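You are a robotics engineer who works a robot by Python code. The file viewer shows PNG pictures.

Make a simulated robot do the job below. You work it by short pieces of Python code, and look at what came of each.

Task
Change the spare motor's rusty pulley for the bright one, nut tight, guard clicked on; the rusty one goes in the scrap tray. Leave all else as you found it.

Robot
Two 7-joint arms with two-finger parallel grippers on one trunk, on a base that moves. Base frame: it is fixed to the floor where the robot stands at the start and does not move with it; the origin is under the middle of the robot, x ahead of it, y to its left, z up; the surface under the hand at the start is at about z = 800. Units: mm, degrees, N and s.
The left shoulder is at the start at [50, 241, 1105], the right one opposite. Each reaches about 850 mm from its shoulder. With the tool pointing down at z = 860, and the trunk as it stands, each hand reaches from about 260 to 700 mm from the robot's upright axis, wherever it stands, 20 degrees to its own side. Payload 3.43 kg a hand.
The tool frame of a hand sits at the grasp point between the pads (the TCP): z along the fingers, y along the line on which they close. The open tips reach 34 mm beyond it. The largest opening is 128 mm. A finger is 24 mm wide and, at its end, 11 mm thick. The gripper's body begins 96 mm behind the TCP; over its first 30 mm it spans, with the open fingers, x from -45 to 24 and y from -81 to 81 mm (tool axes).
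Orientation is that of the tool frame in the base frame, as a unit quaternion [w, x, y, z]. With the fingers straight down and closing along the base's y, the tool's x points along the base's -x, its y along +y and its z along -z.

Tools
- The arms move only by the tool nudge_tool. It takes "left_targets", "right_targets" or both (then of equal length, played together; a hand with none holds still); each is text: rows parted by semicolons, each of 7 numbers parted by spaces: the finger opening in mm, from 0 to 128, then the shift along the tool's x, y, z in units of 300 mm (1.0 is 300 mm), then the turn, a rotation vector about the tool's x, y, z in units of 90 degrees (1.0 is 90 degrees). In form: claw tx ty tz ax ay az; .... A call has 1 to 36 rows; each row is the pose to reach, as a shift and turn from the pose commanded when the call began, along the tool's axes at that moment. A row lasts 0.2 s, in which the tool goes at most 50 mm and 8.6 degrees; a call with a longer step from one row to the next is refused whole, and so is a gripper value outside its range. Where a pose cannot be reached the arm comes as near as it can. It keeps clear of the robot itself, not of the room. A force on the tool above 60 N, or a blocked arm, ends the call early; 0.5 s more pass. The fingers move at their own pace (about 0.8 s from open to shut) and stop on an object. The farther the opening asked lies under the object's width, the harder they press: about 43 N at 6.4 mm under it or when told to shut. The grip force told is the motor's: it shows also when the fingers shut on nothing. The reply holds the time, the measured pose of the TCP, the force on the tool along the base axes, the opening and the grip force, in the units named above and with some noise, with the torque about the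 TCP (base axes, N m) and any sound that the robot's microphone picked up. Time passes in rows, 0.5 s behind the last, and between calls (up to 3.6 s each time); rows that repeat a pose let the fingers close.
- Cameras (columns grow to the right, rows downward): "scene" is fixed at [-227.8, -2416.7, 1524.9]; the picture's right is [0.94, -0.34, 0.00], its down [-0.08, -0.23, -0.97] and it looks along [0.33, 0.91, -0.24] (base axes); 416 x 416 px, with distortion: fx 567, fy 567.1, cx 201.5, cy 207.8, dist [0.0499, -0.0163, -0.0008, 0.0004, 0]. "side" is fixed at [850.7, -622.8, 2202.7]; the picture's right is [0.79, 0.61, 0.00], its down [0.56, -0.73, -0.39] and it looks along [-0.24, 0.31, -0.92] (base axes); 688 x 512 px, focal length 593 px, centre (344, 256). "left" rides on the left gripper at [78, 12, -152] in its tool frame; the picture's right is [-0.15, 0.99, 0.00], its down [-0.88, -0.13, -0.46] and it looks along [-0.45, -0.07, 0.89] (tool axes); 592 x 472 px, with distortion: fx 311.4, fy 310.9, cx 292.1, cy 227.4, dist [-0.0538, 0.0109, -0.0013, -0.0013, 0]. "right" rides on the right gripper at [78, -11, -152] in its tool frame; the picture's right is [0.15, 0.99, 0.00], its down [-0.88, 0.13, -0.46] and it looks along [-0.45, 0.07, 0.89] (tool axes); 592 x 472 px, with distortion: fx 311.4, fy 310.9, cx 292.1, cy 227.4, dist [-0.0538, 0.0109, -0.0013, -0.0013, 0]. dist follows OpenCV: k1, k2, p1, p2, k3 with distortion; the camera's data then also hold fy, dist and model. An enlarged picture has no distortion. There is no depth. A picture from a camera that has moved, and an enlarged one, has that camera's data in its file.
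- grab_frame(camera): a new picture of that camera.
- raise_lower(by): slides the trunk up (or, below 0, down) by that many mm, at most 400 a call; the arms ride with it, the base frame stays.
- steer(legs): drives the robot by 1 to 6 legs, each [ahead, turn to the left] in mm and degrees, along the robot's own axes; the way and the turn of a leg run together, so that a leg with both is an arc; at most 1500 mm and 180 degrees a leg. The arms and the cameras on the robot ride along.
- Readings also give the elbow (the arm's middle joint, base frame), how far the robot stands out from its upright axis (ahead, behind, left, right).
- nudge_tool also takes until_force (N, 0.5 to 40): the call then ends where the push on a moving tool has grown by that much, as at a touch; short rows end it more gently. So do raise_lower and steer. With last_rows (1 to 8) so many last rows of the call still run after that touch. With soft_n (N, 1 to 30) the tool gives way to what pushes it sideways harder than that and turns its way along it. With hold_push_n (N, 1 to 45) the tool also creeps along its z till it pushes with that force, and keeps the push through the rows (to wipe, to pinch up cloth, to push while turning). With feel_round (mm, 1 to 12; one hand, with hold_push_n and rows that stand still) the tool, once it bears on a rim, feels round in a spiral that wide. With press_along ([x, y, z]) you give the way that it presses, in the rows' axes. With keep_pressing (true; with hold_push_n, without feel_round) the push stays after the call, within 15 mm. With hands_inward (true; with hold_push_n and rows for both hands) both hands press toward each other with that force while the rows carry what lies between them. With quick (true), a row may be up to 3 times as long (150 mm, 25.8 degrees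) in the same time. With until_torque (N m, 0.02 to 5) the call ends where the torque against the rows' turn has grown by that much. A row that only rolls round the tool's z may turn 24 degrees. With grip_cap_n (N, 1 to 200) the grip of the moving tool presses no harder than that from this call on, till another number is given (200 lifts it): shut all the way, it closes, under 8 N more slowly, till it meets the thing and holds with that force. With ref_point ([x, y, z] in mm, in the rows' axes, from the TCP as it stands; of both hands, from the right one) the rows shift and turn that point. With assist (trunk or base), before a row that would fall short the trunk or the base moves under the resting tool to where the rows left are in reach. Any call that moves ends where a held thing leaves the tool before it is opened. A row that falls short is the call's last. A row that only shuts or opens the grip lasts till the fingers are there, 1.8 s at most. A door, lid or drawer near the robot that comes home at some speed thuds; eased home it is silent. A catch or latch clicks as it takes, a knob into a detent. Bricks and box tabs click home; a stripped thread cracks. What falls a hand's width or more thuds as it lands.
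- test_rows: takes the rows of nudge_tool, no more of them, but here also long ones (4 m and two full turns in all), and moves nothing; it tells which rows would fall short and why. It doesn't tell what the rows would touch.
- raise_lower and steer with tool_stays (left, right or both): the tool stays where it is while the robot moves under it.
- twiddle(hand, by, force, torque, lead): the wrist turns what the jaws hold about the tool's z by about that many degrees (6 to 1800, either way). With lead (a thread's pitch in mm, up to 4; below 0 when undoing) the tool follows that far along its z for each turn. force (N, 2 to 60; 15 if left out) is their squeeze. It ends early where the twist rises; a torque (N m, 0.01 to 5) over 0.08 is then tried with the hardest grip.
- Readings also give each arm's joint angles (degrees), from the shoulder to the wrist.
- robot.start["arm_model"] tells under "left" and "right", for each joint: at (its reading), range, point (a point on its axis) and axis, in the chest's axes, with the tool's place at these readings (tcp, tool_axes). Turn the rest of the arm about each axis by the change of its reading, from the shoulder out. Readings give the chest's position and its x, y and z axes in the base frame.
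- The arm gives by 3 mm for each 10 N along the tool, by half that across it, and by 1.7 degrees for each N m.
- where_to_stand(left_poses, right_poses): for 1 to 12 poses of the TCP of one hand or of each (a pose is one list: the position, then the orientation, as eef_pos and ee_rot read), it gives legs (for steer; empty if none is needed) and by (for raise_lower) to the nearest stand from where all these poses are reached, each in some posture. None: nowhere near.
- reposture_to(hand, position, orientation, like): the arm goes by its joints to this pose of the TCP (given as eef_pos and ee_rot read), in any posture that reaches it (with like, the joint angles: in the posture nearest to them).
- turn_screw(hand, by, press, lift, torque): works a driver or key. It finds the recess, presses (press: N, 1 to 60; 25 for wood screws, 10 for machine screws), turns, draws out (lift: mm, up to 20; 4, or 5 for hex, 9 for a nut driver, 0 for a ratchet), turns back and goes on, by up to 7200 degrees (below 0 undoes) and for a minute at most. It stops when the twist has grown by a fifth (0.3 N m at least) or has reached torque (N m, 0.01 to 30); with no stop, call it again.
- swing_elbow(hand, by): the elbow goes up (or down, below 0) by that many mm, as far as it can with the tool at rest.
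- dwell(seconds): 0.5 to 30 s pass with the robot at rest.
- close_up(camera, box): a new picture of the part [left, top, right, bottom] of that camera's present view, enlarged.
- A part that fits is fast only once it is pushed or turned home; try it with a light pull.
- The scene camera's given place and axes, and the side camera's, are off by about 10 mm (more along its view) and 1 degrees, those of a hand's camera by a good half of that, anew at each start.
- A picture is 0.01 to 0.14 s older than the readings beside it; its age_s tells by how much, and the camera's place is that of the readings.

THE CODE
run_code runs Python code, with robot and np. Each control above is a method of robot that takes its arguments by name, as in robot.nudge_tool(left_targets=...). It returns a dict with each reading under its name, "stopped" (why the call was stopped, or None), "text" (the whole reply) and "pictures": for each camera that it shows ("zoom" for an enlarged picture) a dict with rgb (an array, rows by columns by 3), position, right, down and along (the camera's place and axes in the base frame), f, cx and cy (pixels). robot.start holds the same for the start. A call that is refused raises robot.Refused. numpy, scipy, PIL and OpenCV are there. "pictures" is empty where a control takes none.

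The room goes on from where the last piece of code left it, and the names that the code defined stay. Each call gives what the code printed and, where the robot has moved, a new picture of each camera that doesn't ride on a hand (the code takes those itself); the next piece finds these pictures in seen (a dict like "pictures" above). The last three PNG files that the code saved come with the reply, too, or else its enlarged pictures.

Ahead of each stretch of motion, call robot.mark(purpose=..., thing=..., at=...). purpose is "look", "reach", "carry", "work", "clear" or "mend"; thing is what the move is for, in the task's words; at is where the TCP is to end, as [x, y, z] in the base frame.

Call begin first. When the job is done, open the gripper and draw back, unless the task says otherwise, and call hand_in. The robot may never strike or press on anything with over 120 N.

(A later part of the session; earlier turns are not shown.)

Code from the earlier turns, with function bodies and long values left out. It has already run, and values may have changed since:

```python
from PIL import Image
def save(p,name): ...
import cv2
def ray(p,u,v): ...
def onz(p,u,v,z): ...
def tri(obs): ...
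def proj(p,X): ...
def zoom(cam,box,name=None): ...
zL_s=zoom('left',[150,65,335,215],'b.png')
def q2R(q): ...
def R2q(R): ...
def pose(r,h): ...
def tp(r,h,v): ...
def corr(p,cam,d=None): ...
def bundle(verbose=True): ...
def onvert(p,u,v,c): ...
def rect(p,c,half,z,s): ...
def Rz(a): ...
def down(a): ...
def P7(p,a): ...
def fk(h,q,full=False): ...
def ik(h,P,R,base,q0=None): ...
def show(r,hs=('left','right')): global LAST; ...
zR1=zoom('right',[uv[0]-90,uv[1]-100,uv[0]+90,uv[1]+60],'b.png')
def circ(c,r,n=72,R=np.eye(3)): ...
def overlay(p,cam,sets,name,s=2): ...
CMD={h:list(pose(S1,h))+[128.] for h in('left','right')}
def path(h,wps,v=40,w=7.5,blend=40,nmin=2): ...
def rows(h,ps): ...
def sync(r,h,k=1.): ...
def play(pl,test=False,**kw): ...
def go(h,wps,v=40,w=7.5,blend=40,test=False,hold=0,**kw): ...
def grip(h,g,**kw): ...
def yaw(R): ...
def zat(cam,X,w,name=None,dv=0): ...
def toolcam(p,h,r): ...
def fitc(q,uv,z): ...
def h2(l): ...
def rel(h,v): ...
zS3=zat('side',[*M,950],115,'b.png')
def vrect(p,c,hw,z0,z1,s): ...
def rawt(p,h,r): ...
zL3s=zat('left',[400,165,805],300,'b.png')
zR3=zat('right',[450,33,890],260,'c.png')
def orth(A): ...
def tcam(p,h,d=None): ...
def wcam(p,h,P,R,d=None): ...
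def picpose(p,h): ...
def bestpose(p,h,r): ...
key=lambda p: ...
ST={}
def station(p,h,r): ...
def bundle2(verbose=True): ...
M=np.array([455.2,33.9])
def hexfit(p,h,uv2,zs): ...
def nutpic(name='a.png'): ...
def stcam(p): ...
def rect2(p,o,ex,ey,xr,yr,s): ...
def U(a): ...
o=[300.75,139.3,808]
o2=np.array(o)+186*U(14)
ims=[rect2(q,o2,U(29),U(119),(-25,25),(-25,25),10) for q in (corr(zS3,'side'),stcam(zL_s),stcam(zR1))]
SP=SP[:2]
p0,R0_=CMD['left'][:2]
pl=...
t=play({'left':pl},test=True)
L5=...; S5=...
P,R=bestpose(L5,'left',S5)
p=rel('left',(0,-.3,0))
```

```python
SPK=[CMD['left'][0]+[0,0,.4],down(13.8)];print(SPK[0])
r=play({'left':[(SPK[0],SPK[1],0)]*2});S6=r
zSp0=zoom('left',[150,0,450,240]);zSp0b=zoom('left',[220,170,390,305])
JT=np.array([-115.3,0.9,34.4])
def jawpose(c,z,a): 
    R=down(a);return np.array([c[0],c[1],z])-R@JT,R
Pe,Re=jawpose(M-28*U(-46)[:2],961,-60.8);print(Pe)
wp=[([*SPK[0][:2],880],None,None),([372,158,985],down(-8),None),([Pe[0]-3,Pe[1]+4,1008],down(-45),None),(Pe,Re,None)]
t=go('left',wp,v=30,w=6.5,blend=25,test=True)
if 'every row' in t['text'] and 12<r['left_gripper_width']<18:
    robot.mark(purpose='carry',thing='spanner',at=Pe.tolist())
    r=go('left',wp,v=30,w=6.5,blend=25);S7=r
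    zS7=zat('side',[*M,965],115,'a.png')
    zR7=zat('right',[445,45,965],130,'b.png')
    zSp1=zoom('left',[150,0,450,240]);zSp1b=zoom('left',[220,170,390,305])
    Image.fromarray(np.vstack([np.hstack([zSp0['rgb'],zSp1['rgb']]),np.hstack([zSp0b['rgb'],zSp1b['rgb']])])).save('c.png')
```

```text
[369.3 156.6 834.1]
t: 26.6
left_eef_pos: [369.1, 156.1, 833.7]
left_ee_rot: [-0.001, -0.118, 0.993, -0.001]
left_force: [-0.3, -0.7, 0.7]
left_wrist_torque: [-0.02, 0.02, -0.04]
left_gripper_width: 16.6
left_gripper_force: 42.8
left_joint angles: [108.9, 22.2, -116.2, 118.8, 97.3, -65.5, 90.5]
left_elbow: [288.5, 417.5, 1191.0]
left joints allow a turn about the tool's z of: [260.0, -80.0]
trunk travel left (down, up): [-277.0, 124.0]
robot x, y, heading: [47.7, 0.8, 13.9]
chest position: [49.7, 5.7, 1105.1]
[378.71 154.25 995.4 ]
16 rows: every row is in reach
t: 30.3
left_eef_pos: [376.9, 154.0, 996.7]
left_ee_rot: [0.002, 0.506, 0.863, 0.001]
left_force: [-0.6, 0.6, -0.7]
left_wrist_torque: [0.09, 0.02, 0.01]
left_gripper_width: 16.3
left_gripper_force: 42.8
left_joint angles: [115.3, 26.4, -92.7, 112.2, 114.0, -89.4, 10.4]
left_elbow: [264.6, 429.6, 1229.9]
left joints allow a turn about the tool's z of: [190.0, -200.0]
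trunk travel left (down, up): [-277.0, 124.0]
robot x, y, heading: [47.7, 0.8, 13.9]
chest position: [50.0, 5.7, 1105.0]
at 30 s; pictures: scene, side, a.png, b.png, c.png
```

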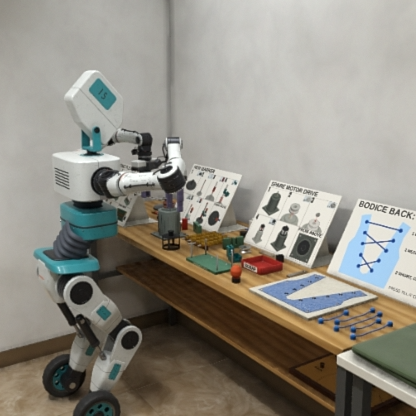

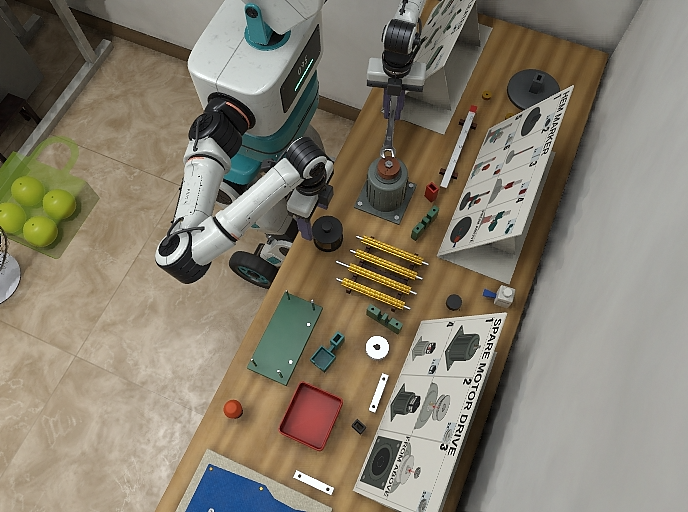

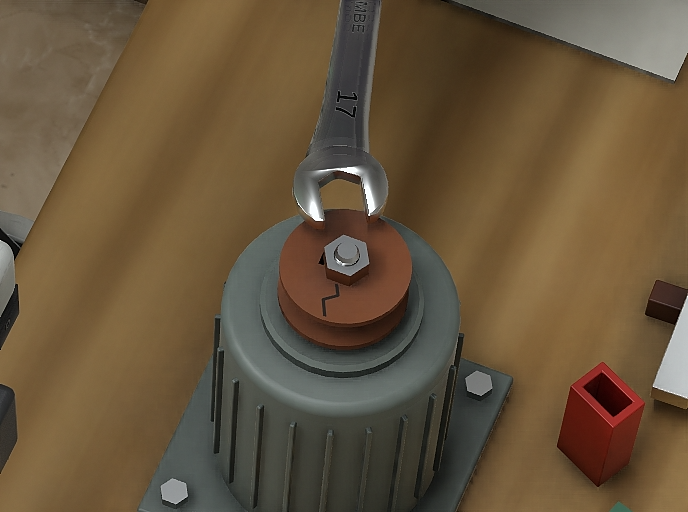

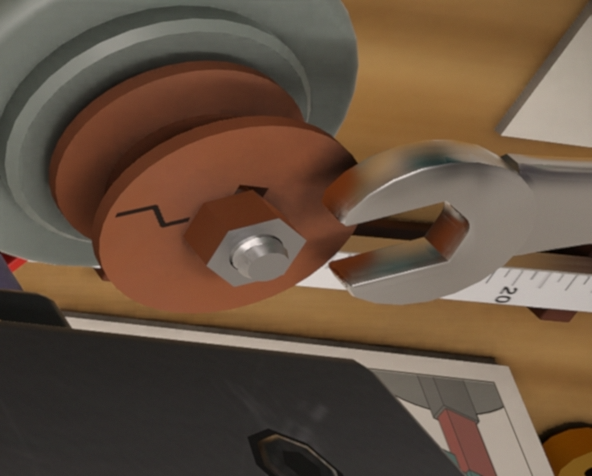

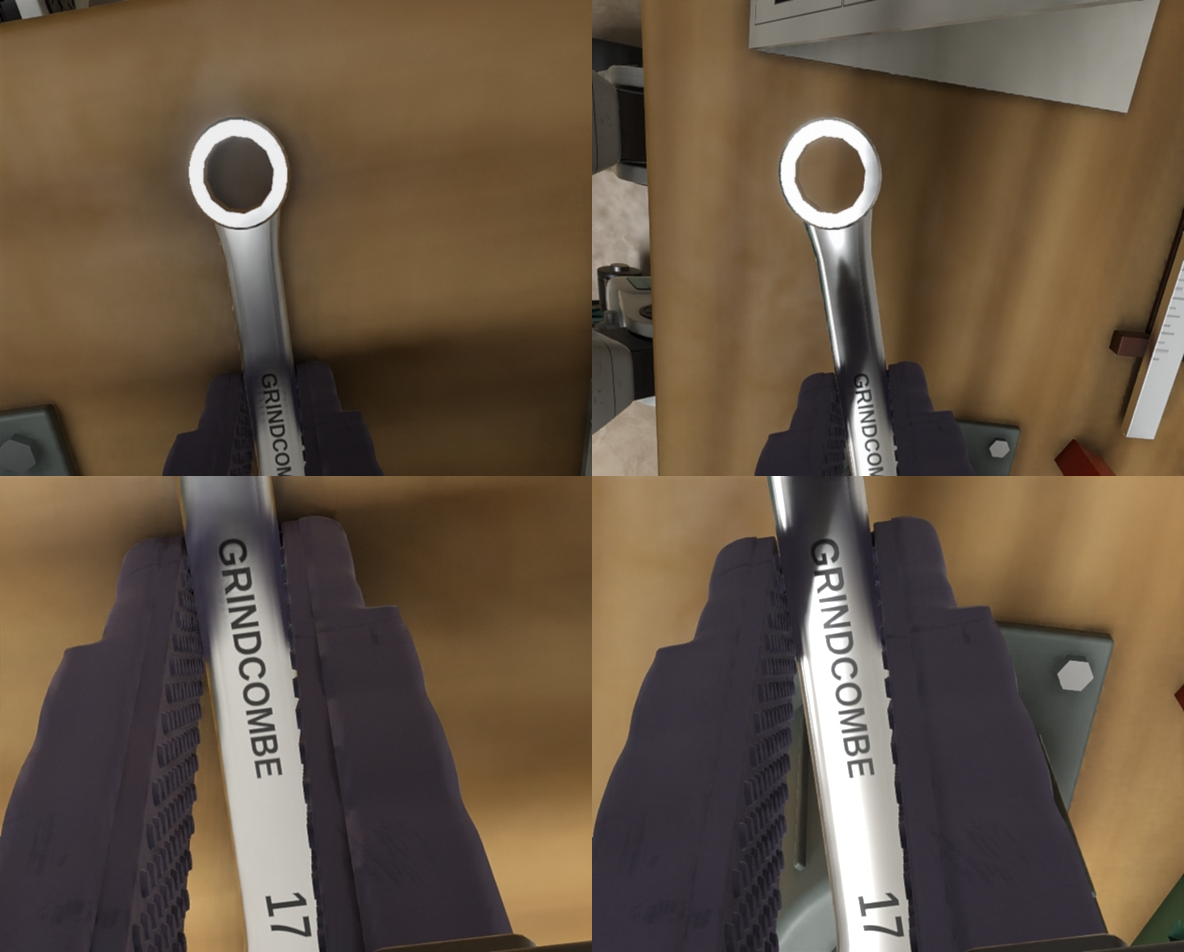

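```python
NUT=np.array([*M,964.8])
def anchor(q,u,v,X):
    q=dict(q);o,d=ray(q,u,v);e=X-o;q['position']=o+(e-d*(e@d));return q
qS=anchor(corr(zS7,'side'),347,255,NUT)
qR=anchor(wcam(zR7,'right',*ST[key(zR3)][1:]),256.3,256,NUT)
def jawview(qs,zs,a,name,xr=(-55,20)):
    rowsi=[]
    for zz in zs:
        ims=[rect2(q,[*M,zz],U(a),U(a+90),xr,(-22,22),8) for q in qs]
        for im in ims:
            for y in(-8.5,0,8.5): im[int((22-y)*8),::8]=(0,255,0)
            for x in range(xr[0]+5,xr[1],10): im[::8,int((x-xr[0])*8)]=(255,255,0)
        rowsi.append(np.hstack(ims))
    Image.fromarray(np.vstack(rowsi)).save(name)
jawview([qS,qR],[964.8,968.5],-46,'a.png')
for a,b in [((319,184),(445,201)),((360,177),(447,261)),((326,222),(345,225)),((370,217),(349,291))]:
    X,e=tri([(qS,*a),(qR,*b)]);X=X-NUT;print(X@U(-46),X@U(44),X[2],e)
```

```text
-33.070344228700776 -7.129748105273994 3.470324811724936 [0.47 0.47]
-33.42600761313757 9.80453737688141 4.203824709724017 [0.02 0.02]
-15.045549233224177 -6.681455535210204 2.9109926580661067 [0.35 0.35]
-14.291112988330232 11.130223893524747 4.419642563513776 [0.29 0.29]
at 30 s; pictures: a.png
```

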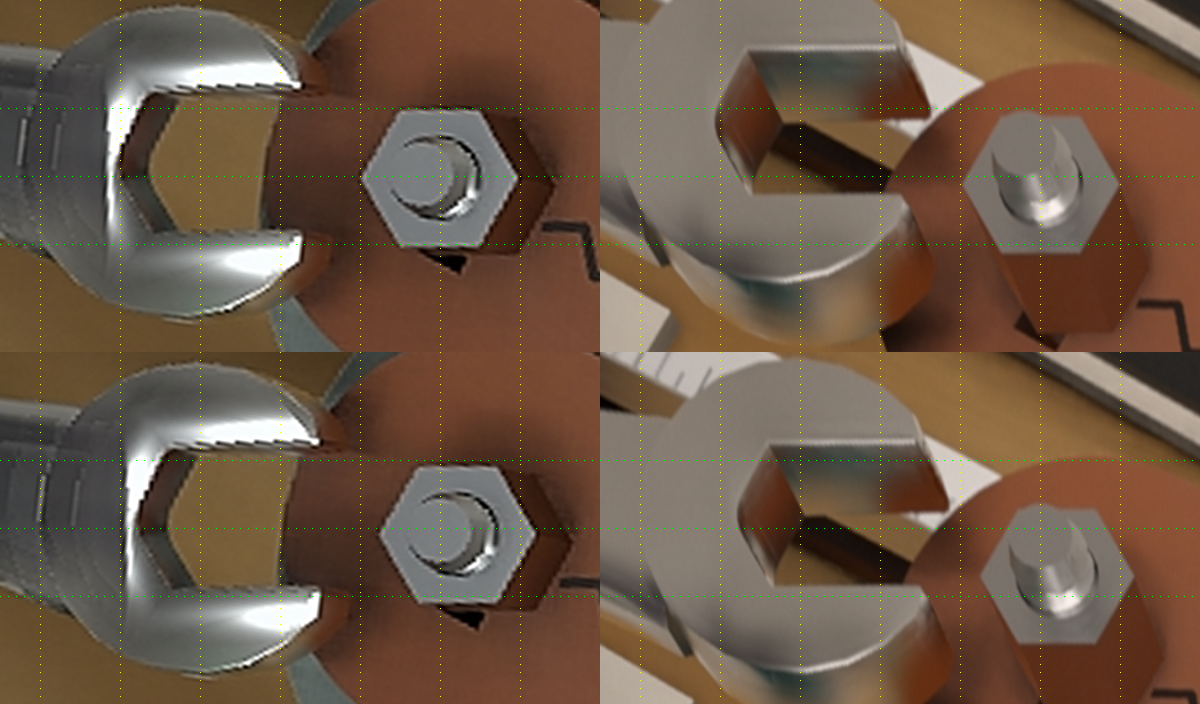

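```python
p0,R0_=CMD['left'][:2]
p1=p0-1.0*U(44)+[0,0,-5.0]+4*U(-46);p2=p1+22.3*U(-46)
robot.mark(purpose='work',thing='nut',at=p2.tolist())
r=go('left',[(p1,None,None),(p2,None,None)],v=4,blend=2,until_force=6);S8=r
zS8=zat('side',[*M,965],115);zR8=zat('right',[445,45,965],130,'b.png')
def anch2(zS,zR): return [anchor(corr(zS,'side'),347,255,NUT),anchor(wcam(zR,'right',*ST[key(zR3)][1:]),256.3,253.6,NUT)]
jawview(anch2(zS8,zR8),[964.8],-46,'a.png')
```

```text
t: 32.6
left_eef_pos: [393.7, 134.1, 990.8]
left_ee_rot: [0.001, 0.504, 0.864, 0.001]
left_force: [-0.6, 0.0, -1.2]
left_wrist_torque: [0.05, 0.01, -0.01]
left_gripper_width: 16.3
left_gripper_force: 43.2
left_joint angles: [113.9, 21.8, -93.0, 107.7, 112.7, -88.9, 10.5]
left_elbow: [276.1, 410.3, 1227.3]
left joints allow a turn about the tool's z of: [180.0, -200.0]
trunk travel left (down, up): [-277.0, 124.0]
robot x, y, heading: [47.7, 0.8, 13.9]
chest position: [49.8, 5.8, 1105.0]
at 33 s; pictures: scene, side, b.png, a.png
```

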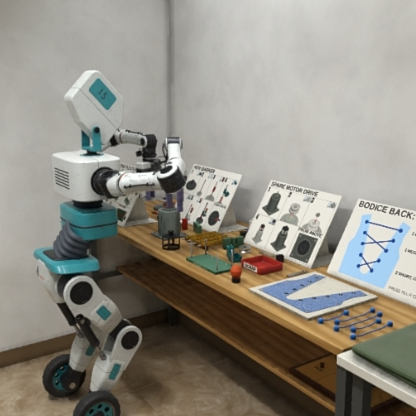

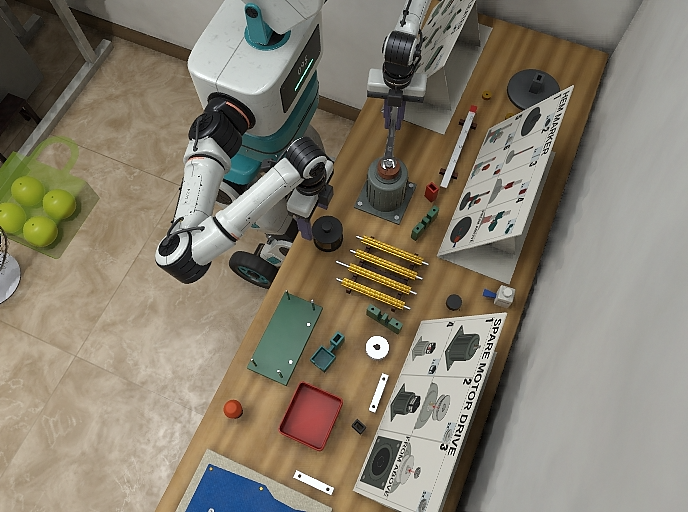

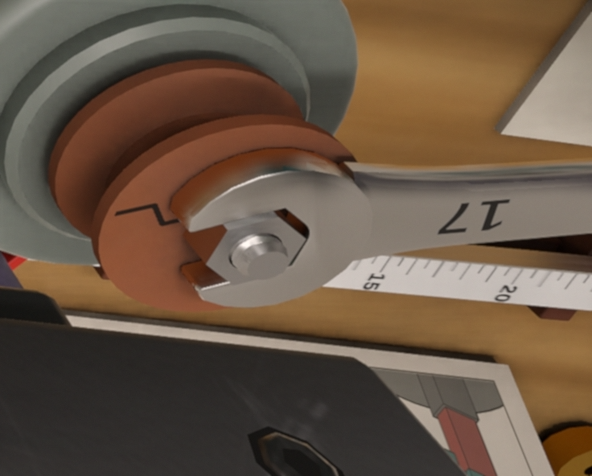

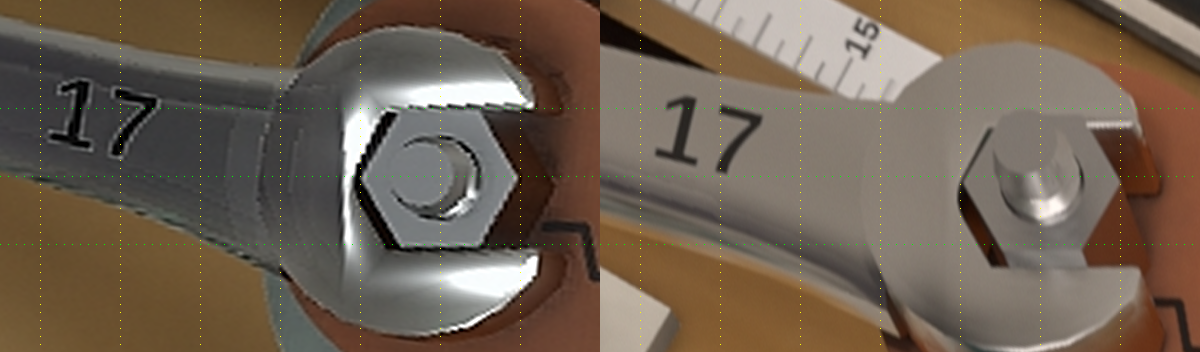

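```python
ENG=[CMD['left'][0].copy(),CMD['left'][1].copy()];print(ENG[0],yaw(ENG[1]),ENG[1].T@(NUT-ENG[0]))
M3=np.array([*M,0])
def arc(h,angs,pitch=0,base=None):
    p,R=base if base is not None else CMD[h][:2]
    return [(M3+Rz(a)@(p-M3)+[0,0,pitch*a/360],Rz(a)@R,CMD[h][2]) for a in angs]
def nuttorque(r,h='left'):
    P,R=pose(r,h);F=np.array(r.get(h+'_mean force',r[h+'_force']));T=np.array(r[h+'_wrist_torque'])+np.cross(P-NUT,F)
    print('>> torque on tool about shaft %.2f Nm, yaw %.1f, handle bearing %.1f'%(r[h+'_wrist_torque'][2]+np.cross(P-NUT,F)[2]/1000,yaw(R),np.degrees(np.arctan2(*(NUT-P)[[1,0]]))))
r=play({'left':arc('left',[1.5,3.5,5.5,7.5,9,10],base=ENG)},until_force=35);nuttorque(r)
zS8=zat('side',[*M,965],115);zR8=zat('right',[445,45,965],130)
jawview(anch2(zS8,zR8),[964.8],-46,'a.png')
```

```text
[394.95 134.39 990.84] -60.6922922736195 [-117.1     3.3    26.14]
t: 34.1
left_eef_pos: [380.0, 122.7, 992.4]
left_ee_rot: [0.004, 0.436, 0.9, 0.002]
left_force: [4.1, 4.8, 0.0]
left_wrist_torque: [-0.1, -0.17, -0.45]
left_gripper_width: 17.0
left_gripper_force: 42.7
left_joint angles: [115.3, 20.8, -93.1, 110.1, 113.8, -87.6, 22.4]
left_elbow: [278.0, 403.2, 1231.3]
left joints allow a turn about the tool's z of: [200.0, -180.0]
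trunk travel left (down, up): [-277.0, 124.0]
robot x, y, heading: [47.7, 0.8, 13.9]
chest position: [50.1, 6.1, 1105.0]
>> torque on tool about shaft -1.18 Nm, yaw -51.7, handle bearing -49.7
at 34 s; pictures: scene, side, a.png
```

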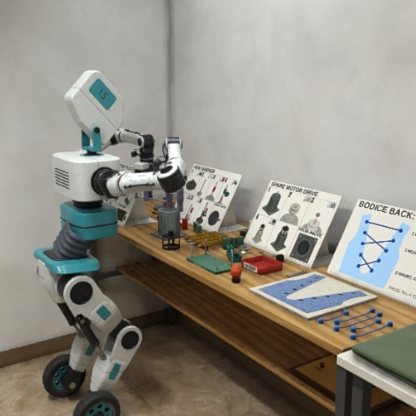

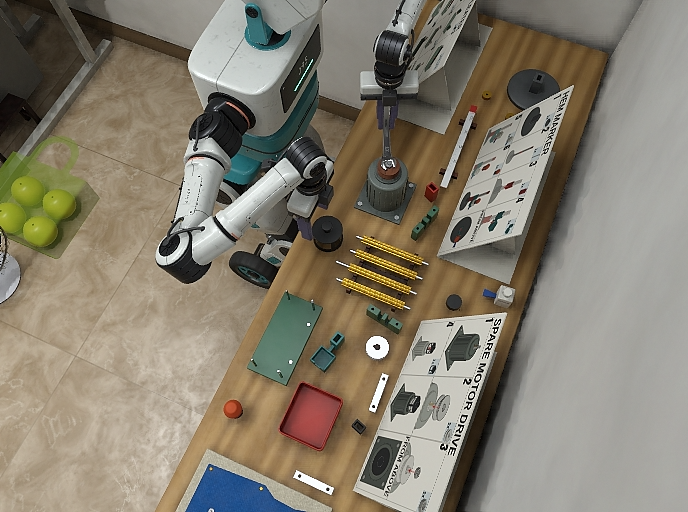

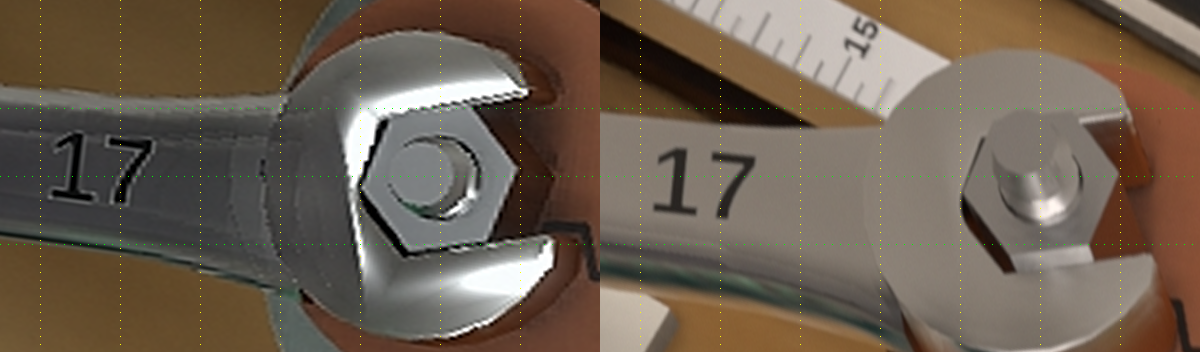

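```python
r=play({'left':arc('left',[12,15,18,20],pitch=1.5,base=ENG)},until_force=35);nuttorque(r)
zS8=zat('side',[*M,965],115);zR8=zat('right',[445,45,965],130)
jawview(anch2(zS8,zR8),[964.8],-46,'a.png')
```

```text
t: 35.4
left_eef_pos: [365.1, 109.6, 991.8]
left_ee_rot: [0.005, 0.352, 0.936, 0.003]
left_force: [4.1, 1.8, -0.6]
left_wrist_torque: [0.21, -0.07, -0.12]
left_gripper_width: 17.0
left_gripper_force: 42.6
left_joint angles: [118.0, 18.9, -94.3, 112.0, 115.8, -85.0, 35.7]
left_elbow: [278.2, 394.9, 1246.4]
left joints allow a turn about the tool's z of: [210.0, -170.0]
trunk travel left (down, up): [-277.0, 124.0]
robot x, y, heading: [47.7, 0.8, 13.9]
chest position: [50.2, 5.9, 1104.8]
>> torque on tool about shaft -0.59 Nm, yaw -41.2, handle bearing -40.0
at 35 s; pictures: scene, side, a.png
```

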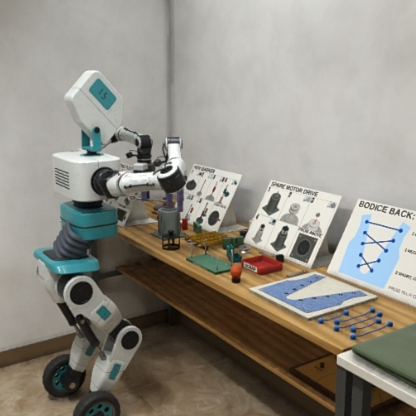

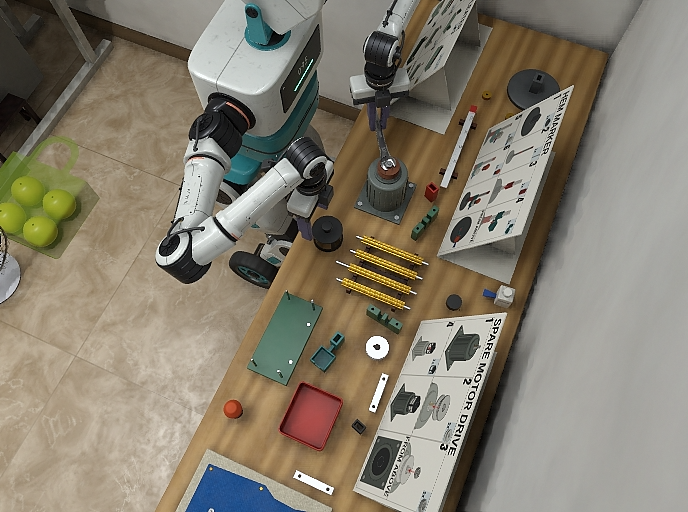

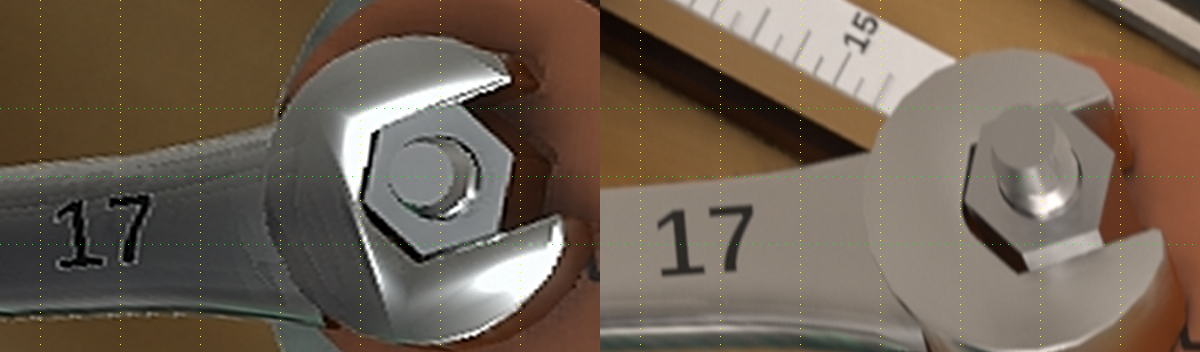

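```python
r=play({'left':arc('left',[22.5,26,30,33.5,36],pitch=1.5,base=ENG)});nuttorque(r)
zS8=zat('side',[*M,965],115);zR8=zat('right',[445,45,965],130)
jawview(anch2(zS8,zR8),[964.8],-12,'a.png')
zSp2=zoom('left',[150,0,450,240],'b.png')
```

```text
t: 36.9
left_eef_pos: [347.0, 79.3, 991.1]
left_ee_rot: [0.003, 0.213, 0.977, 0.001]
left_force: [-0.2, 0.4, -0.3]
left_wrist_torque: [0.0, -0.02, 0.01]
left_gripper_width: 16.6
left_gripper_force: 43.0
left_joint angles: [120.7, 14.2, -94.7, 112.5, 118.6, -82.0, 56.2]
left_elbow: [278.0, 368.5, 1261.8]
left joints allow a turn about the tool's z of: [230.0, -150.0]
trunk travel left (down, up): [-277.0, 124.0]
robot x, y, heading: [47.6, 0.8, 13.9]
chest position: [49.7, 5.8, 1104.8]
>> torque on tool about shaft -0.02 Nm, yaw -24.6, handle bearing -22.8
at 37 s; pictures: scene, side, a.png, b.png
```

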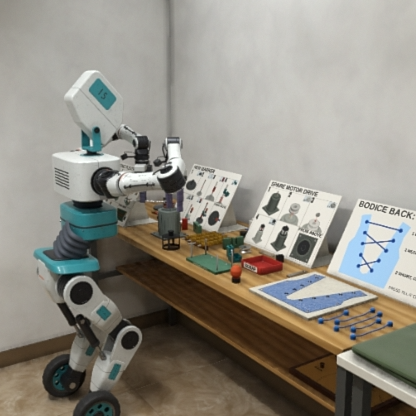

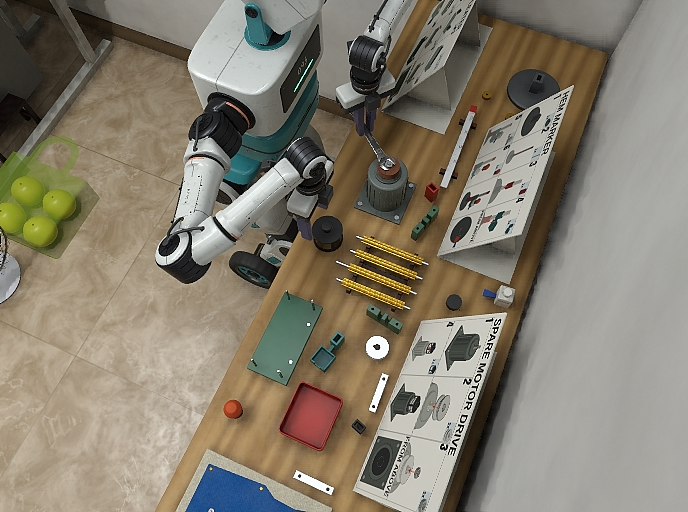

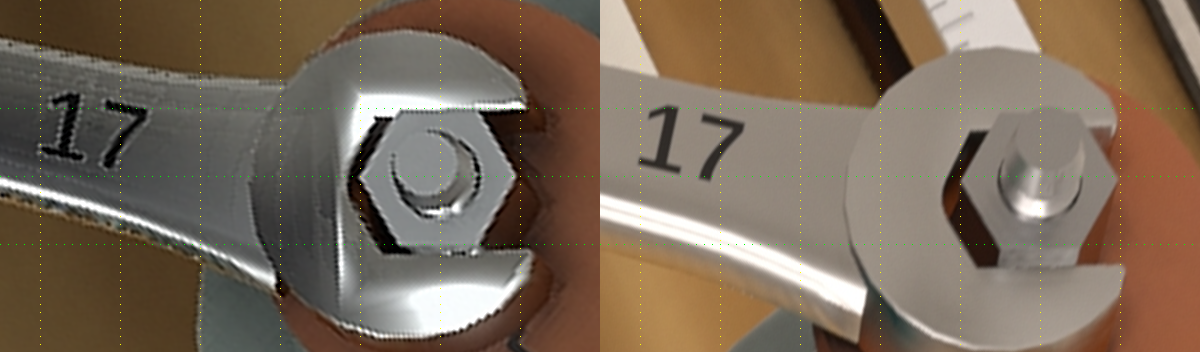

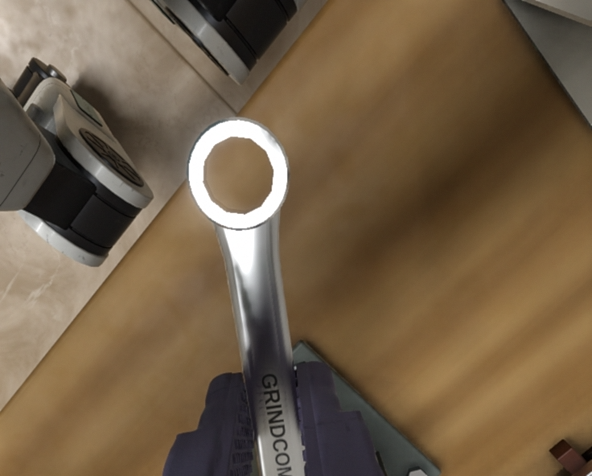

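```python
p0=CMD['left'][0]
LPARK=([355,270,1120],down(10))
pl=path('left',[(p0-10*U(-11)+[0,0,30],None,None),([340,130,1085],down(-15),None),([348,200,1120],down(-3),None),(*LPARK,None)],v=32,blend=16)
pr=path('right',[([430,-110,1038],down(4),56),([*M,1035],down(-13),36)],v=34,blend=30)
pr=[tuple(CMD['right'])]*7+pr
t=play({'left':pl,'right':pr},test=True)
if 'every row' in t['text']:
    robot.mark(purpose='reach',thing='nut',at=[*M,1035])
    r=play({'left':pl,'right':pr});S9=r
    zN9=zat('right',[*M,965],110);overlay(zN9,'right',[],'a.png')
    zL9=zat('left',[*M,965],99,'b.png')
```

```text
17 rows: every row is in reach
t: 40.7
left_eef_pos: [354.7, 268.5, 1121.5]
left_ee_rot: [0.0, -0.084, 0.996, 0.0]
left_force: [0.3, -0.8, -0.8]
left_wrist_torque: [0.01, 0.07, 0.01]
left_gripper_width: 16.6
left_gripper_force: 42.6
left_joint angles: [133.4, 42.5, -95.6, 104.8, 127.4, -104.5, 61.2]
left_elbow: [163.4, 484.5, 1267.5]
right_eef_pos: [454.5, 35.0, 1036.6]
right_ee_rot: [0.0, 0.114, 0.993, -0.001]
right_force: [0.1, 0.1, 0.5]
right_wrist_torque: [0.01, -0.03, -0.02]
right_gripper_width: 36.5
right_gripper_force: 0.1
right_joint angles: [117.3, 24.9, -92.1, 99.5, -63.9, 95.3, -77.5]
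right_elbow: [433.9, -262.6, 1238.4]
left joints allow a turn about the tool's z of: [240.0, -140.0]
right joints allow a turn about the tool's z of: [280.0, -100.0]
trunk travel left (down, up): [-277.0, 124.0]
robot x, y, heading: [47.7, 0.8, 13.9]
chest position: [51.2, 6.1, 1104.4]
at 41 s; pictures: scene, side, a.png, b.png
```

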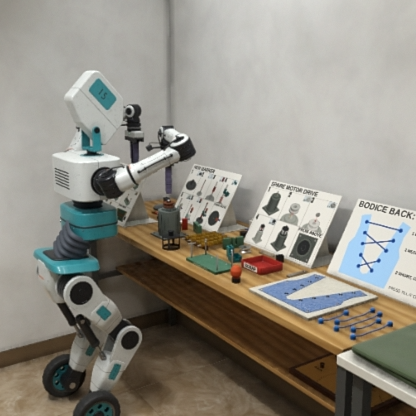

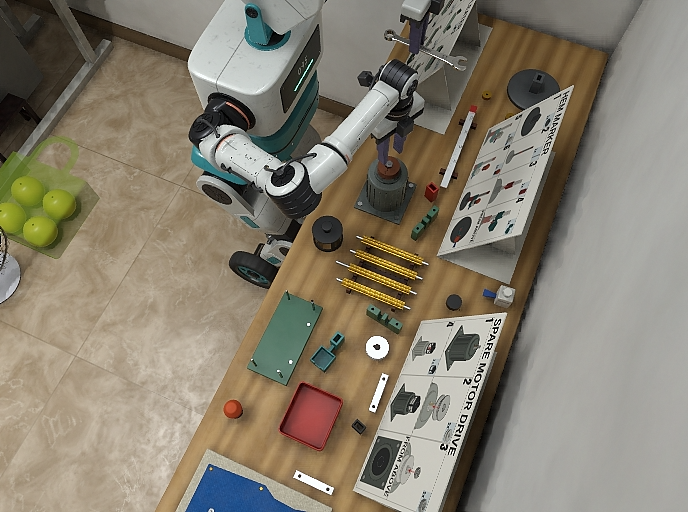

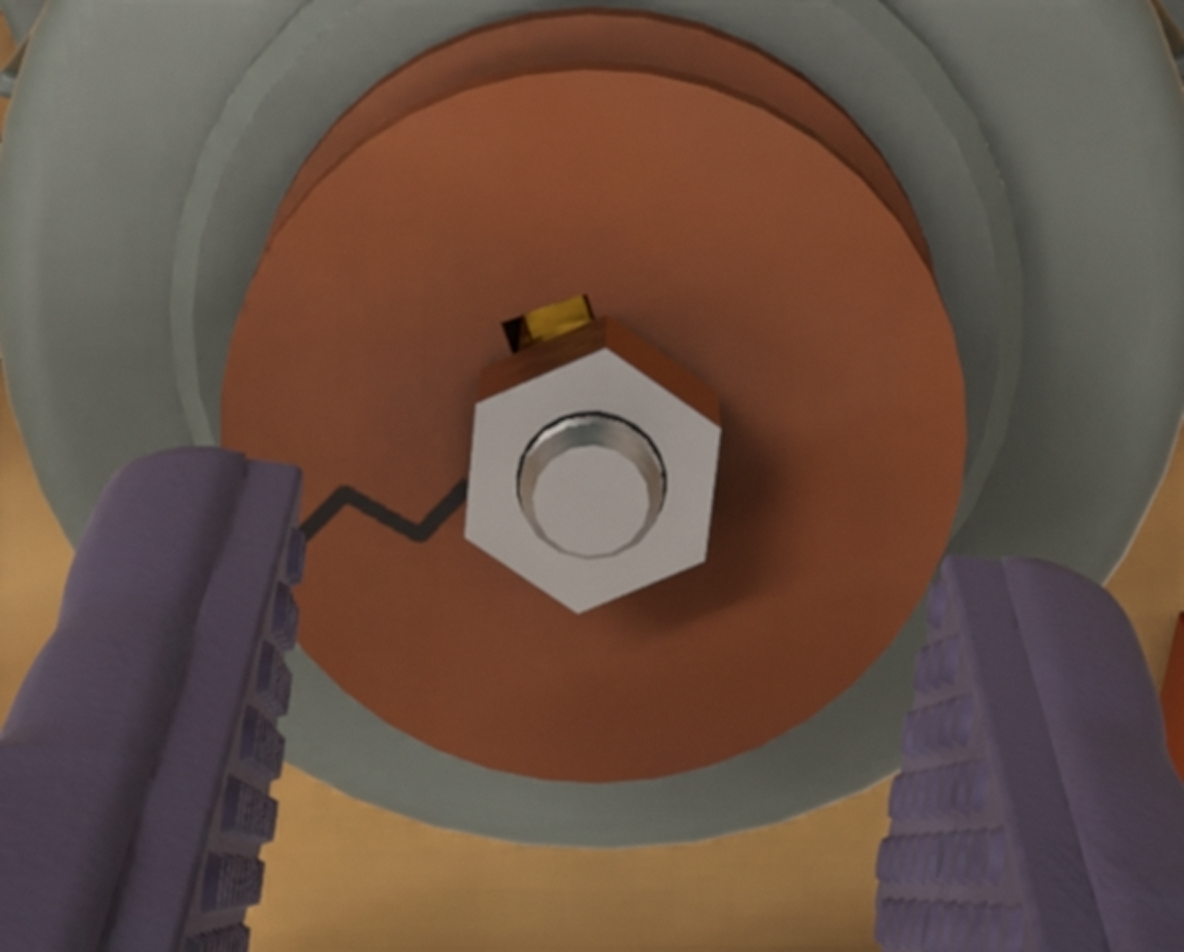

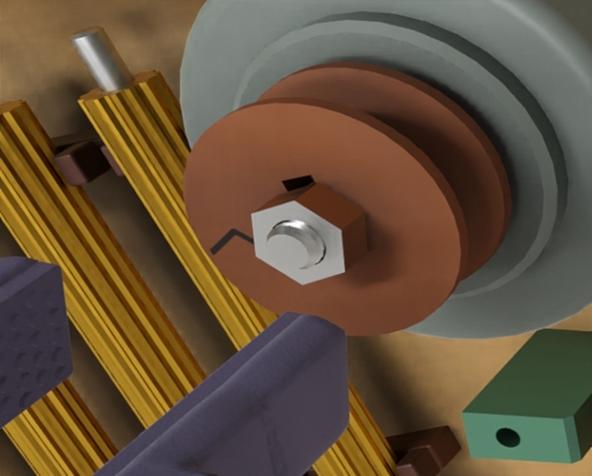

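```python
uv=[(606,348),(721,428),(706,561),(579,613),(464,537),(476,403)]
hexfit(zN9,'right',uv,(69,71,73))
P,R=bestpose(zN9,'right',S9);print(P,CMD['right'][0],yaw(R),R[:,2])
X=np.array([onz(tcam(zN9,'right'),u,v,71) for u,v in h2(uv)]);c=X.mean(0)
da=np.degrees(np.angle(np.sum((((X-c)[:,0]+1j*(X-c)[:,1]))**6)))/6;print(da)
CMD['right'][0]=(CMD['right'][0]+P)/2
p=rel('right',(c[0],c[1],44.0));print(p)
r=go('right',[(p,down(yaw(R)-da),27)],v=16);S10=r
RBOX=[248,182,347,261]
def nutpicR(name='a.png'):
    z=zoom('right',RBOX);overlay(z,'right',[],name);return z
zN10=nutpicR();zL10=zat('left',[*M,965],99,'b.png')
```

```text
69 [ 0.76 -0.81 69.  ] 9.799 [  -2.3    57.73  117.78  177.49 -122.11  -62.06]
71 [ 0.05 -0.73 71.  ] 9.889 [  -2.3    57.73  117.78  177.49 -122.11  -62.06]
73 [-0.66 -0.65 73.  ] 9.978 [  -2.3    57.73  117.78  177.49 -122.11  -62.06]
[ 455.4    34.95 1036.02] [ 454.95   34.28 1035.56] -13.144551352784026 [-0. -0. -1.]
-2.2419006348408224
[454.96  33.89 991.79]
t: 42.5
right_eef_pos: [453.9, 32.3, 991.4]
right_ee_rot: [0.001, 0.094, 0.996, -0.001]
right_force: [1.2, -0.1, -0.6]
right_wrist_torque: [0.01, -0.02, 0.01]
right_gripper_width: 26.4
right_gripper_force: 0.0
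right_joint angles: [112.9, 26.2, -94.1, 104.1, -68.7, 91.1, -77.8]
right_elbow: [441.5, -268.8, 1214.4]
right joints allow a turn about the tool's z of: [280.0, -100.0]
trunk travel left (down, up): [-277.0, 124.0]
robot x, y, heading: [47.7, 0.8, 13.9]
chest position: [51.1, 6.1, 1104.4]
at 43 s; pictures: scene, side, a.png, b.png
```

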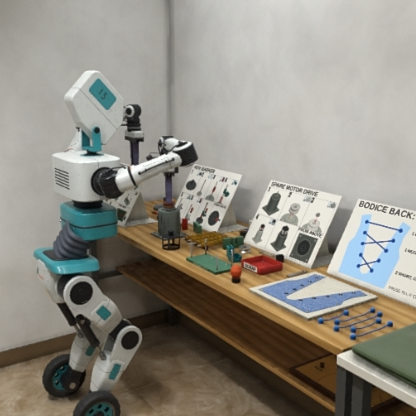

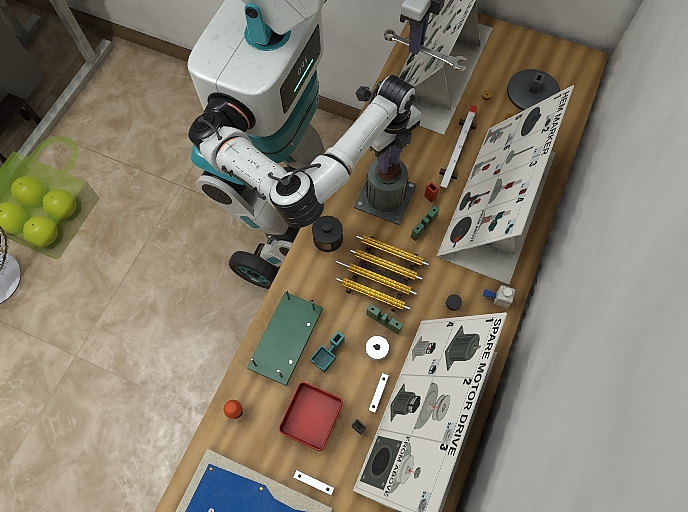

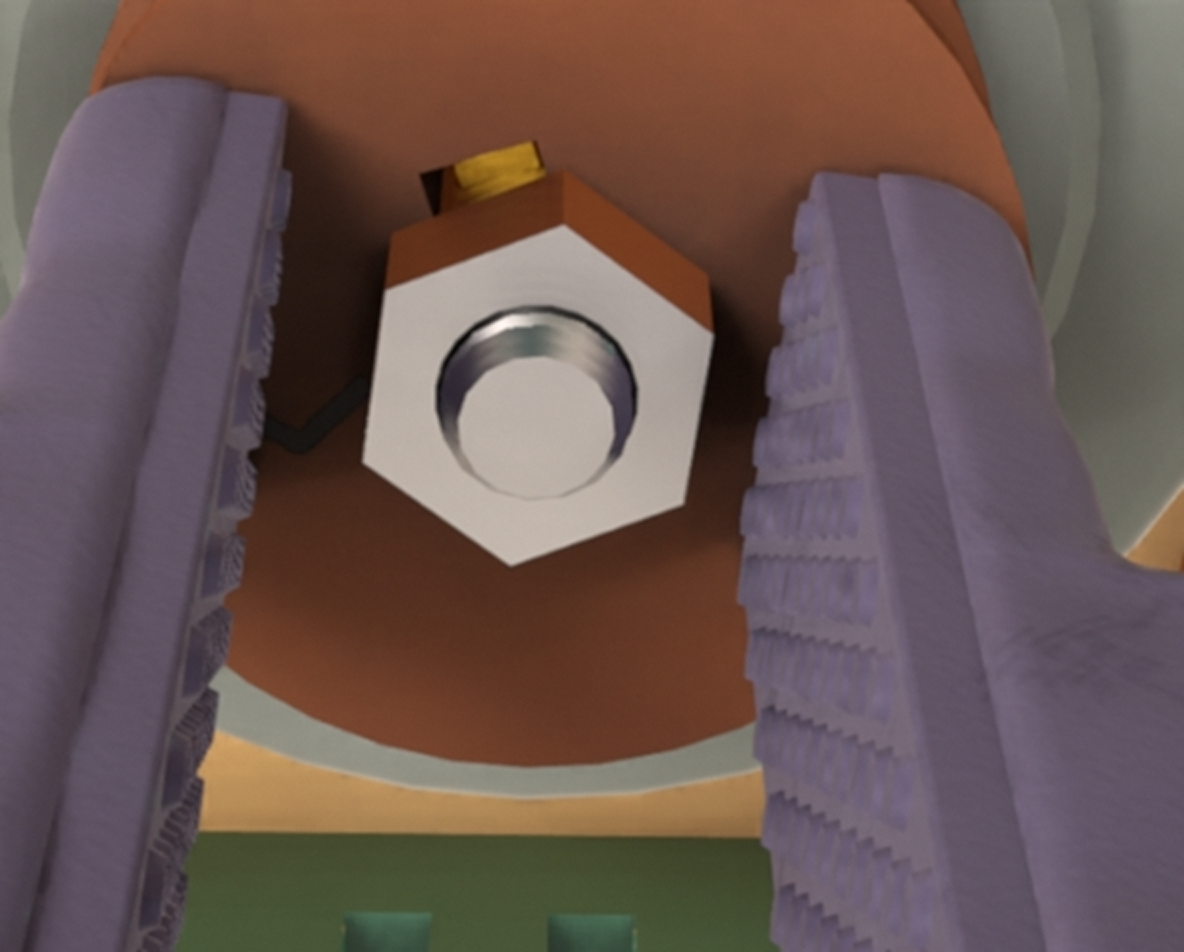

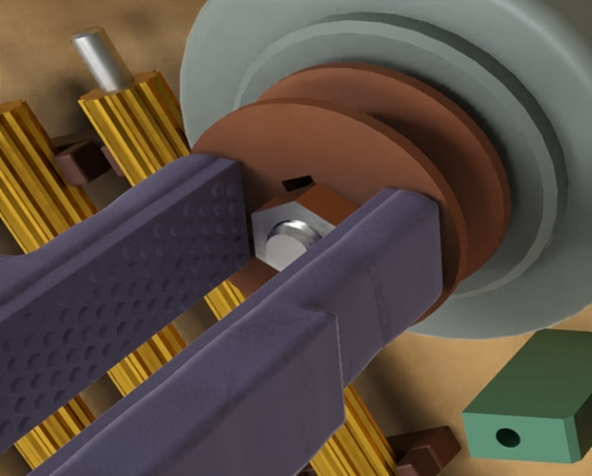

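```python
uv=[(563,224),(714,334),(684,504),(511,566),(362,462),(385,290)]
hexfit(zN10,'right',uv,(25,26,27))
print([onz(tcam(zN10,'right'),u,v,34) for u,v in h2([(286,99),(814,173)])])
LP=bestpose(zL10,'left',S10)
def lcam(z): return anchor(wcam(z,'left',*LP),297,242.5,NUT)
qL=lcam(zL10)
P,R=bestpose(zN10,'right',S10)
for zz in (25,26,27):
    c=np.array([onz(tcam(zN10,'right'),u,v,zz) for u,v in h2(uv)]).mean(0);P2=NUT-R@c
    print(zz,P2,proj(qL,[P2+R@[11.65,-14.05,34],P2+R@[-11.65,-14.05,34]]))
print(P,CMD['right'][0])
```

```text
25 [ 0.64  0.78 25.  ] 9.823 [  -0.18   60.12  119.9   179.84 -119.84  -59.99]
26 [ 0.2   0.84 26.  ] 9.879 [  -0.18   60.12  119.9   179.84 -119.84  -59.99]
27 [-0.25  0.9  27.  ] 9.935 [  -0.18   60.12  119.9   179.84 -119.84  -59.99]
[array([ 11.82, -14.11,  34.  ]), array([11.67, 14.02, 34.  ])]
25 [455.65  33.06 989.8 ] [[241.9  160.71]
 [253.55 259.17]]
26 [455.2   33.09 990.8 ] [[238.2  160.91]
 [250.   259.66]]
27 [454.75  33.11 991.8 ] [[234.48 161.11]
 [246.42 260.16]]
[454.47  32.74 991.2 ] [454.59  33.33 991.66]
at 43 s; pictures: none, as the robot has not moved
```

```python
p=rel('right',(.45,.8,-.3))
robot.mark(purpose='work',thing='nut',at=(p+[0,0,12]).tolist())
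r=play({'right':[(p,CMD['right'][1],22)]});NGR=[CMD['right'][0].copy(),CMD['right'][1].copy()];zN11=nutpicR('c.png');S11=r
r=robot.twiddle(hand='right',by=-720,force=15,lead=-1.5);show(r,('right',));sync(r,'right');S12=r
zN12=nutpicR();zL12=zat('left',[*M,965],99,'b.png')
```

```text
t: 43.0
right_eef_pos: [456.2, 34.6, 991.0]
right_ee_rot: [0.001, 0.094, 0.996, -0.001]
right_force: [0.5, 0.1, -0.3]
right_wrist_torque: [-0.01, -0.01, -0.04]
right_gripper_width: 21.7
right_gripper_force: 0.1
right_joint angles: [112.9, 26.0, -94.1, 103.8, -68.7, 91.1, -77.9]
right_elbow: [442.1, -268.0, 1214.5]
right joints allow a turn about the tool's z of: [280.0, -100.0]
trunk travel left (down, up): [-277.0, 124.0]
robot x, y, heading: [47.7, 0.8, 13.9]
chest position: [51.1, 6.3, 1104.4]
t: 73.8
right_eef_pos: [454.8, 32.9, 995.4]
right_ee_rot: [0.007, 0.086, 0.996, 0.001]
right_force: [-0.3, 1.0, 0.4]
right_mean force: [-0.84, -0.38, -1.72]
right_wrist_torque: [0.02, 0.07, -0.02]
right_gripper_width: 26.6
right_gripper_force: 0.1
right_joint angles: [98.1, 25.1, -76.1, 104.3, -79.2, 104.7, -74.7]
right_elbow: [461.1, -258.2, 1150.7]
trunk travel left (down, up): [-277.0, 124.0]
robot x, y, heading: [47.7, 0.8, 13.9]
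chest position: [50.5, 6.8, 1106.0]
fingers rolled: -720.0
strokes: 5
at 74 s; pictures: scene, side, c.png, a.png, b.png
```

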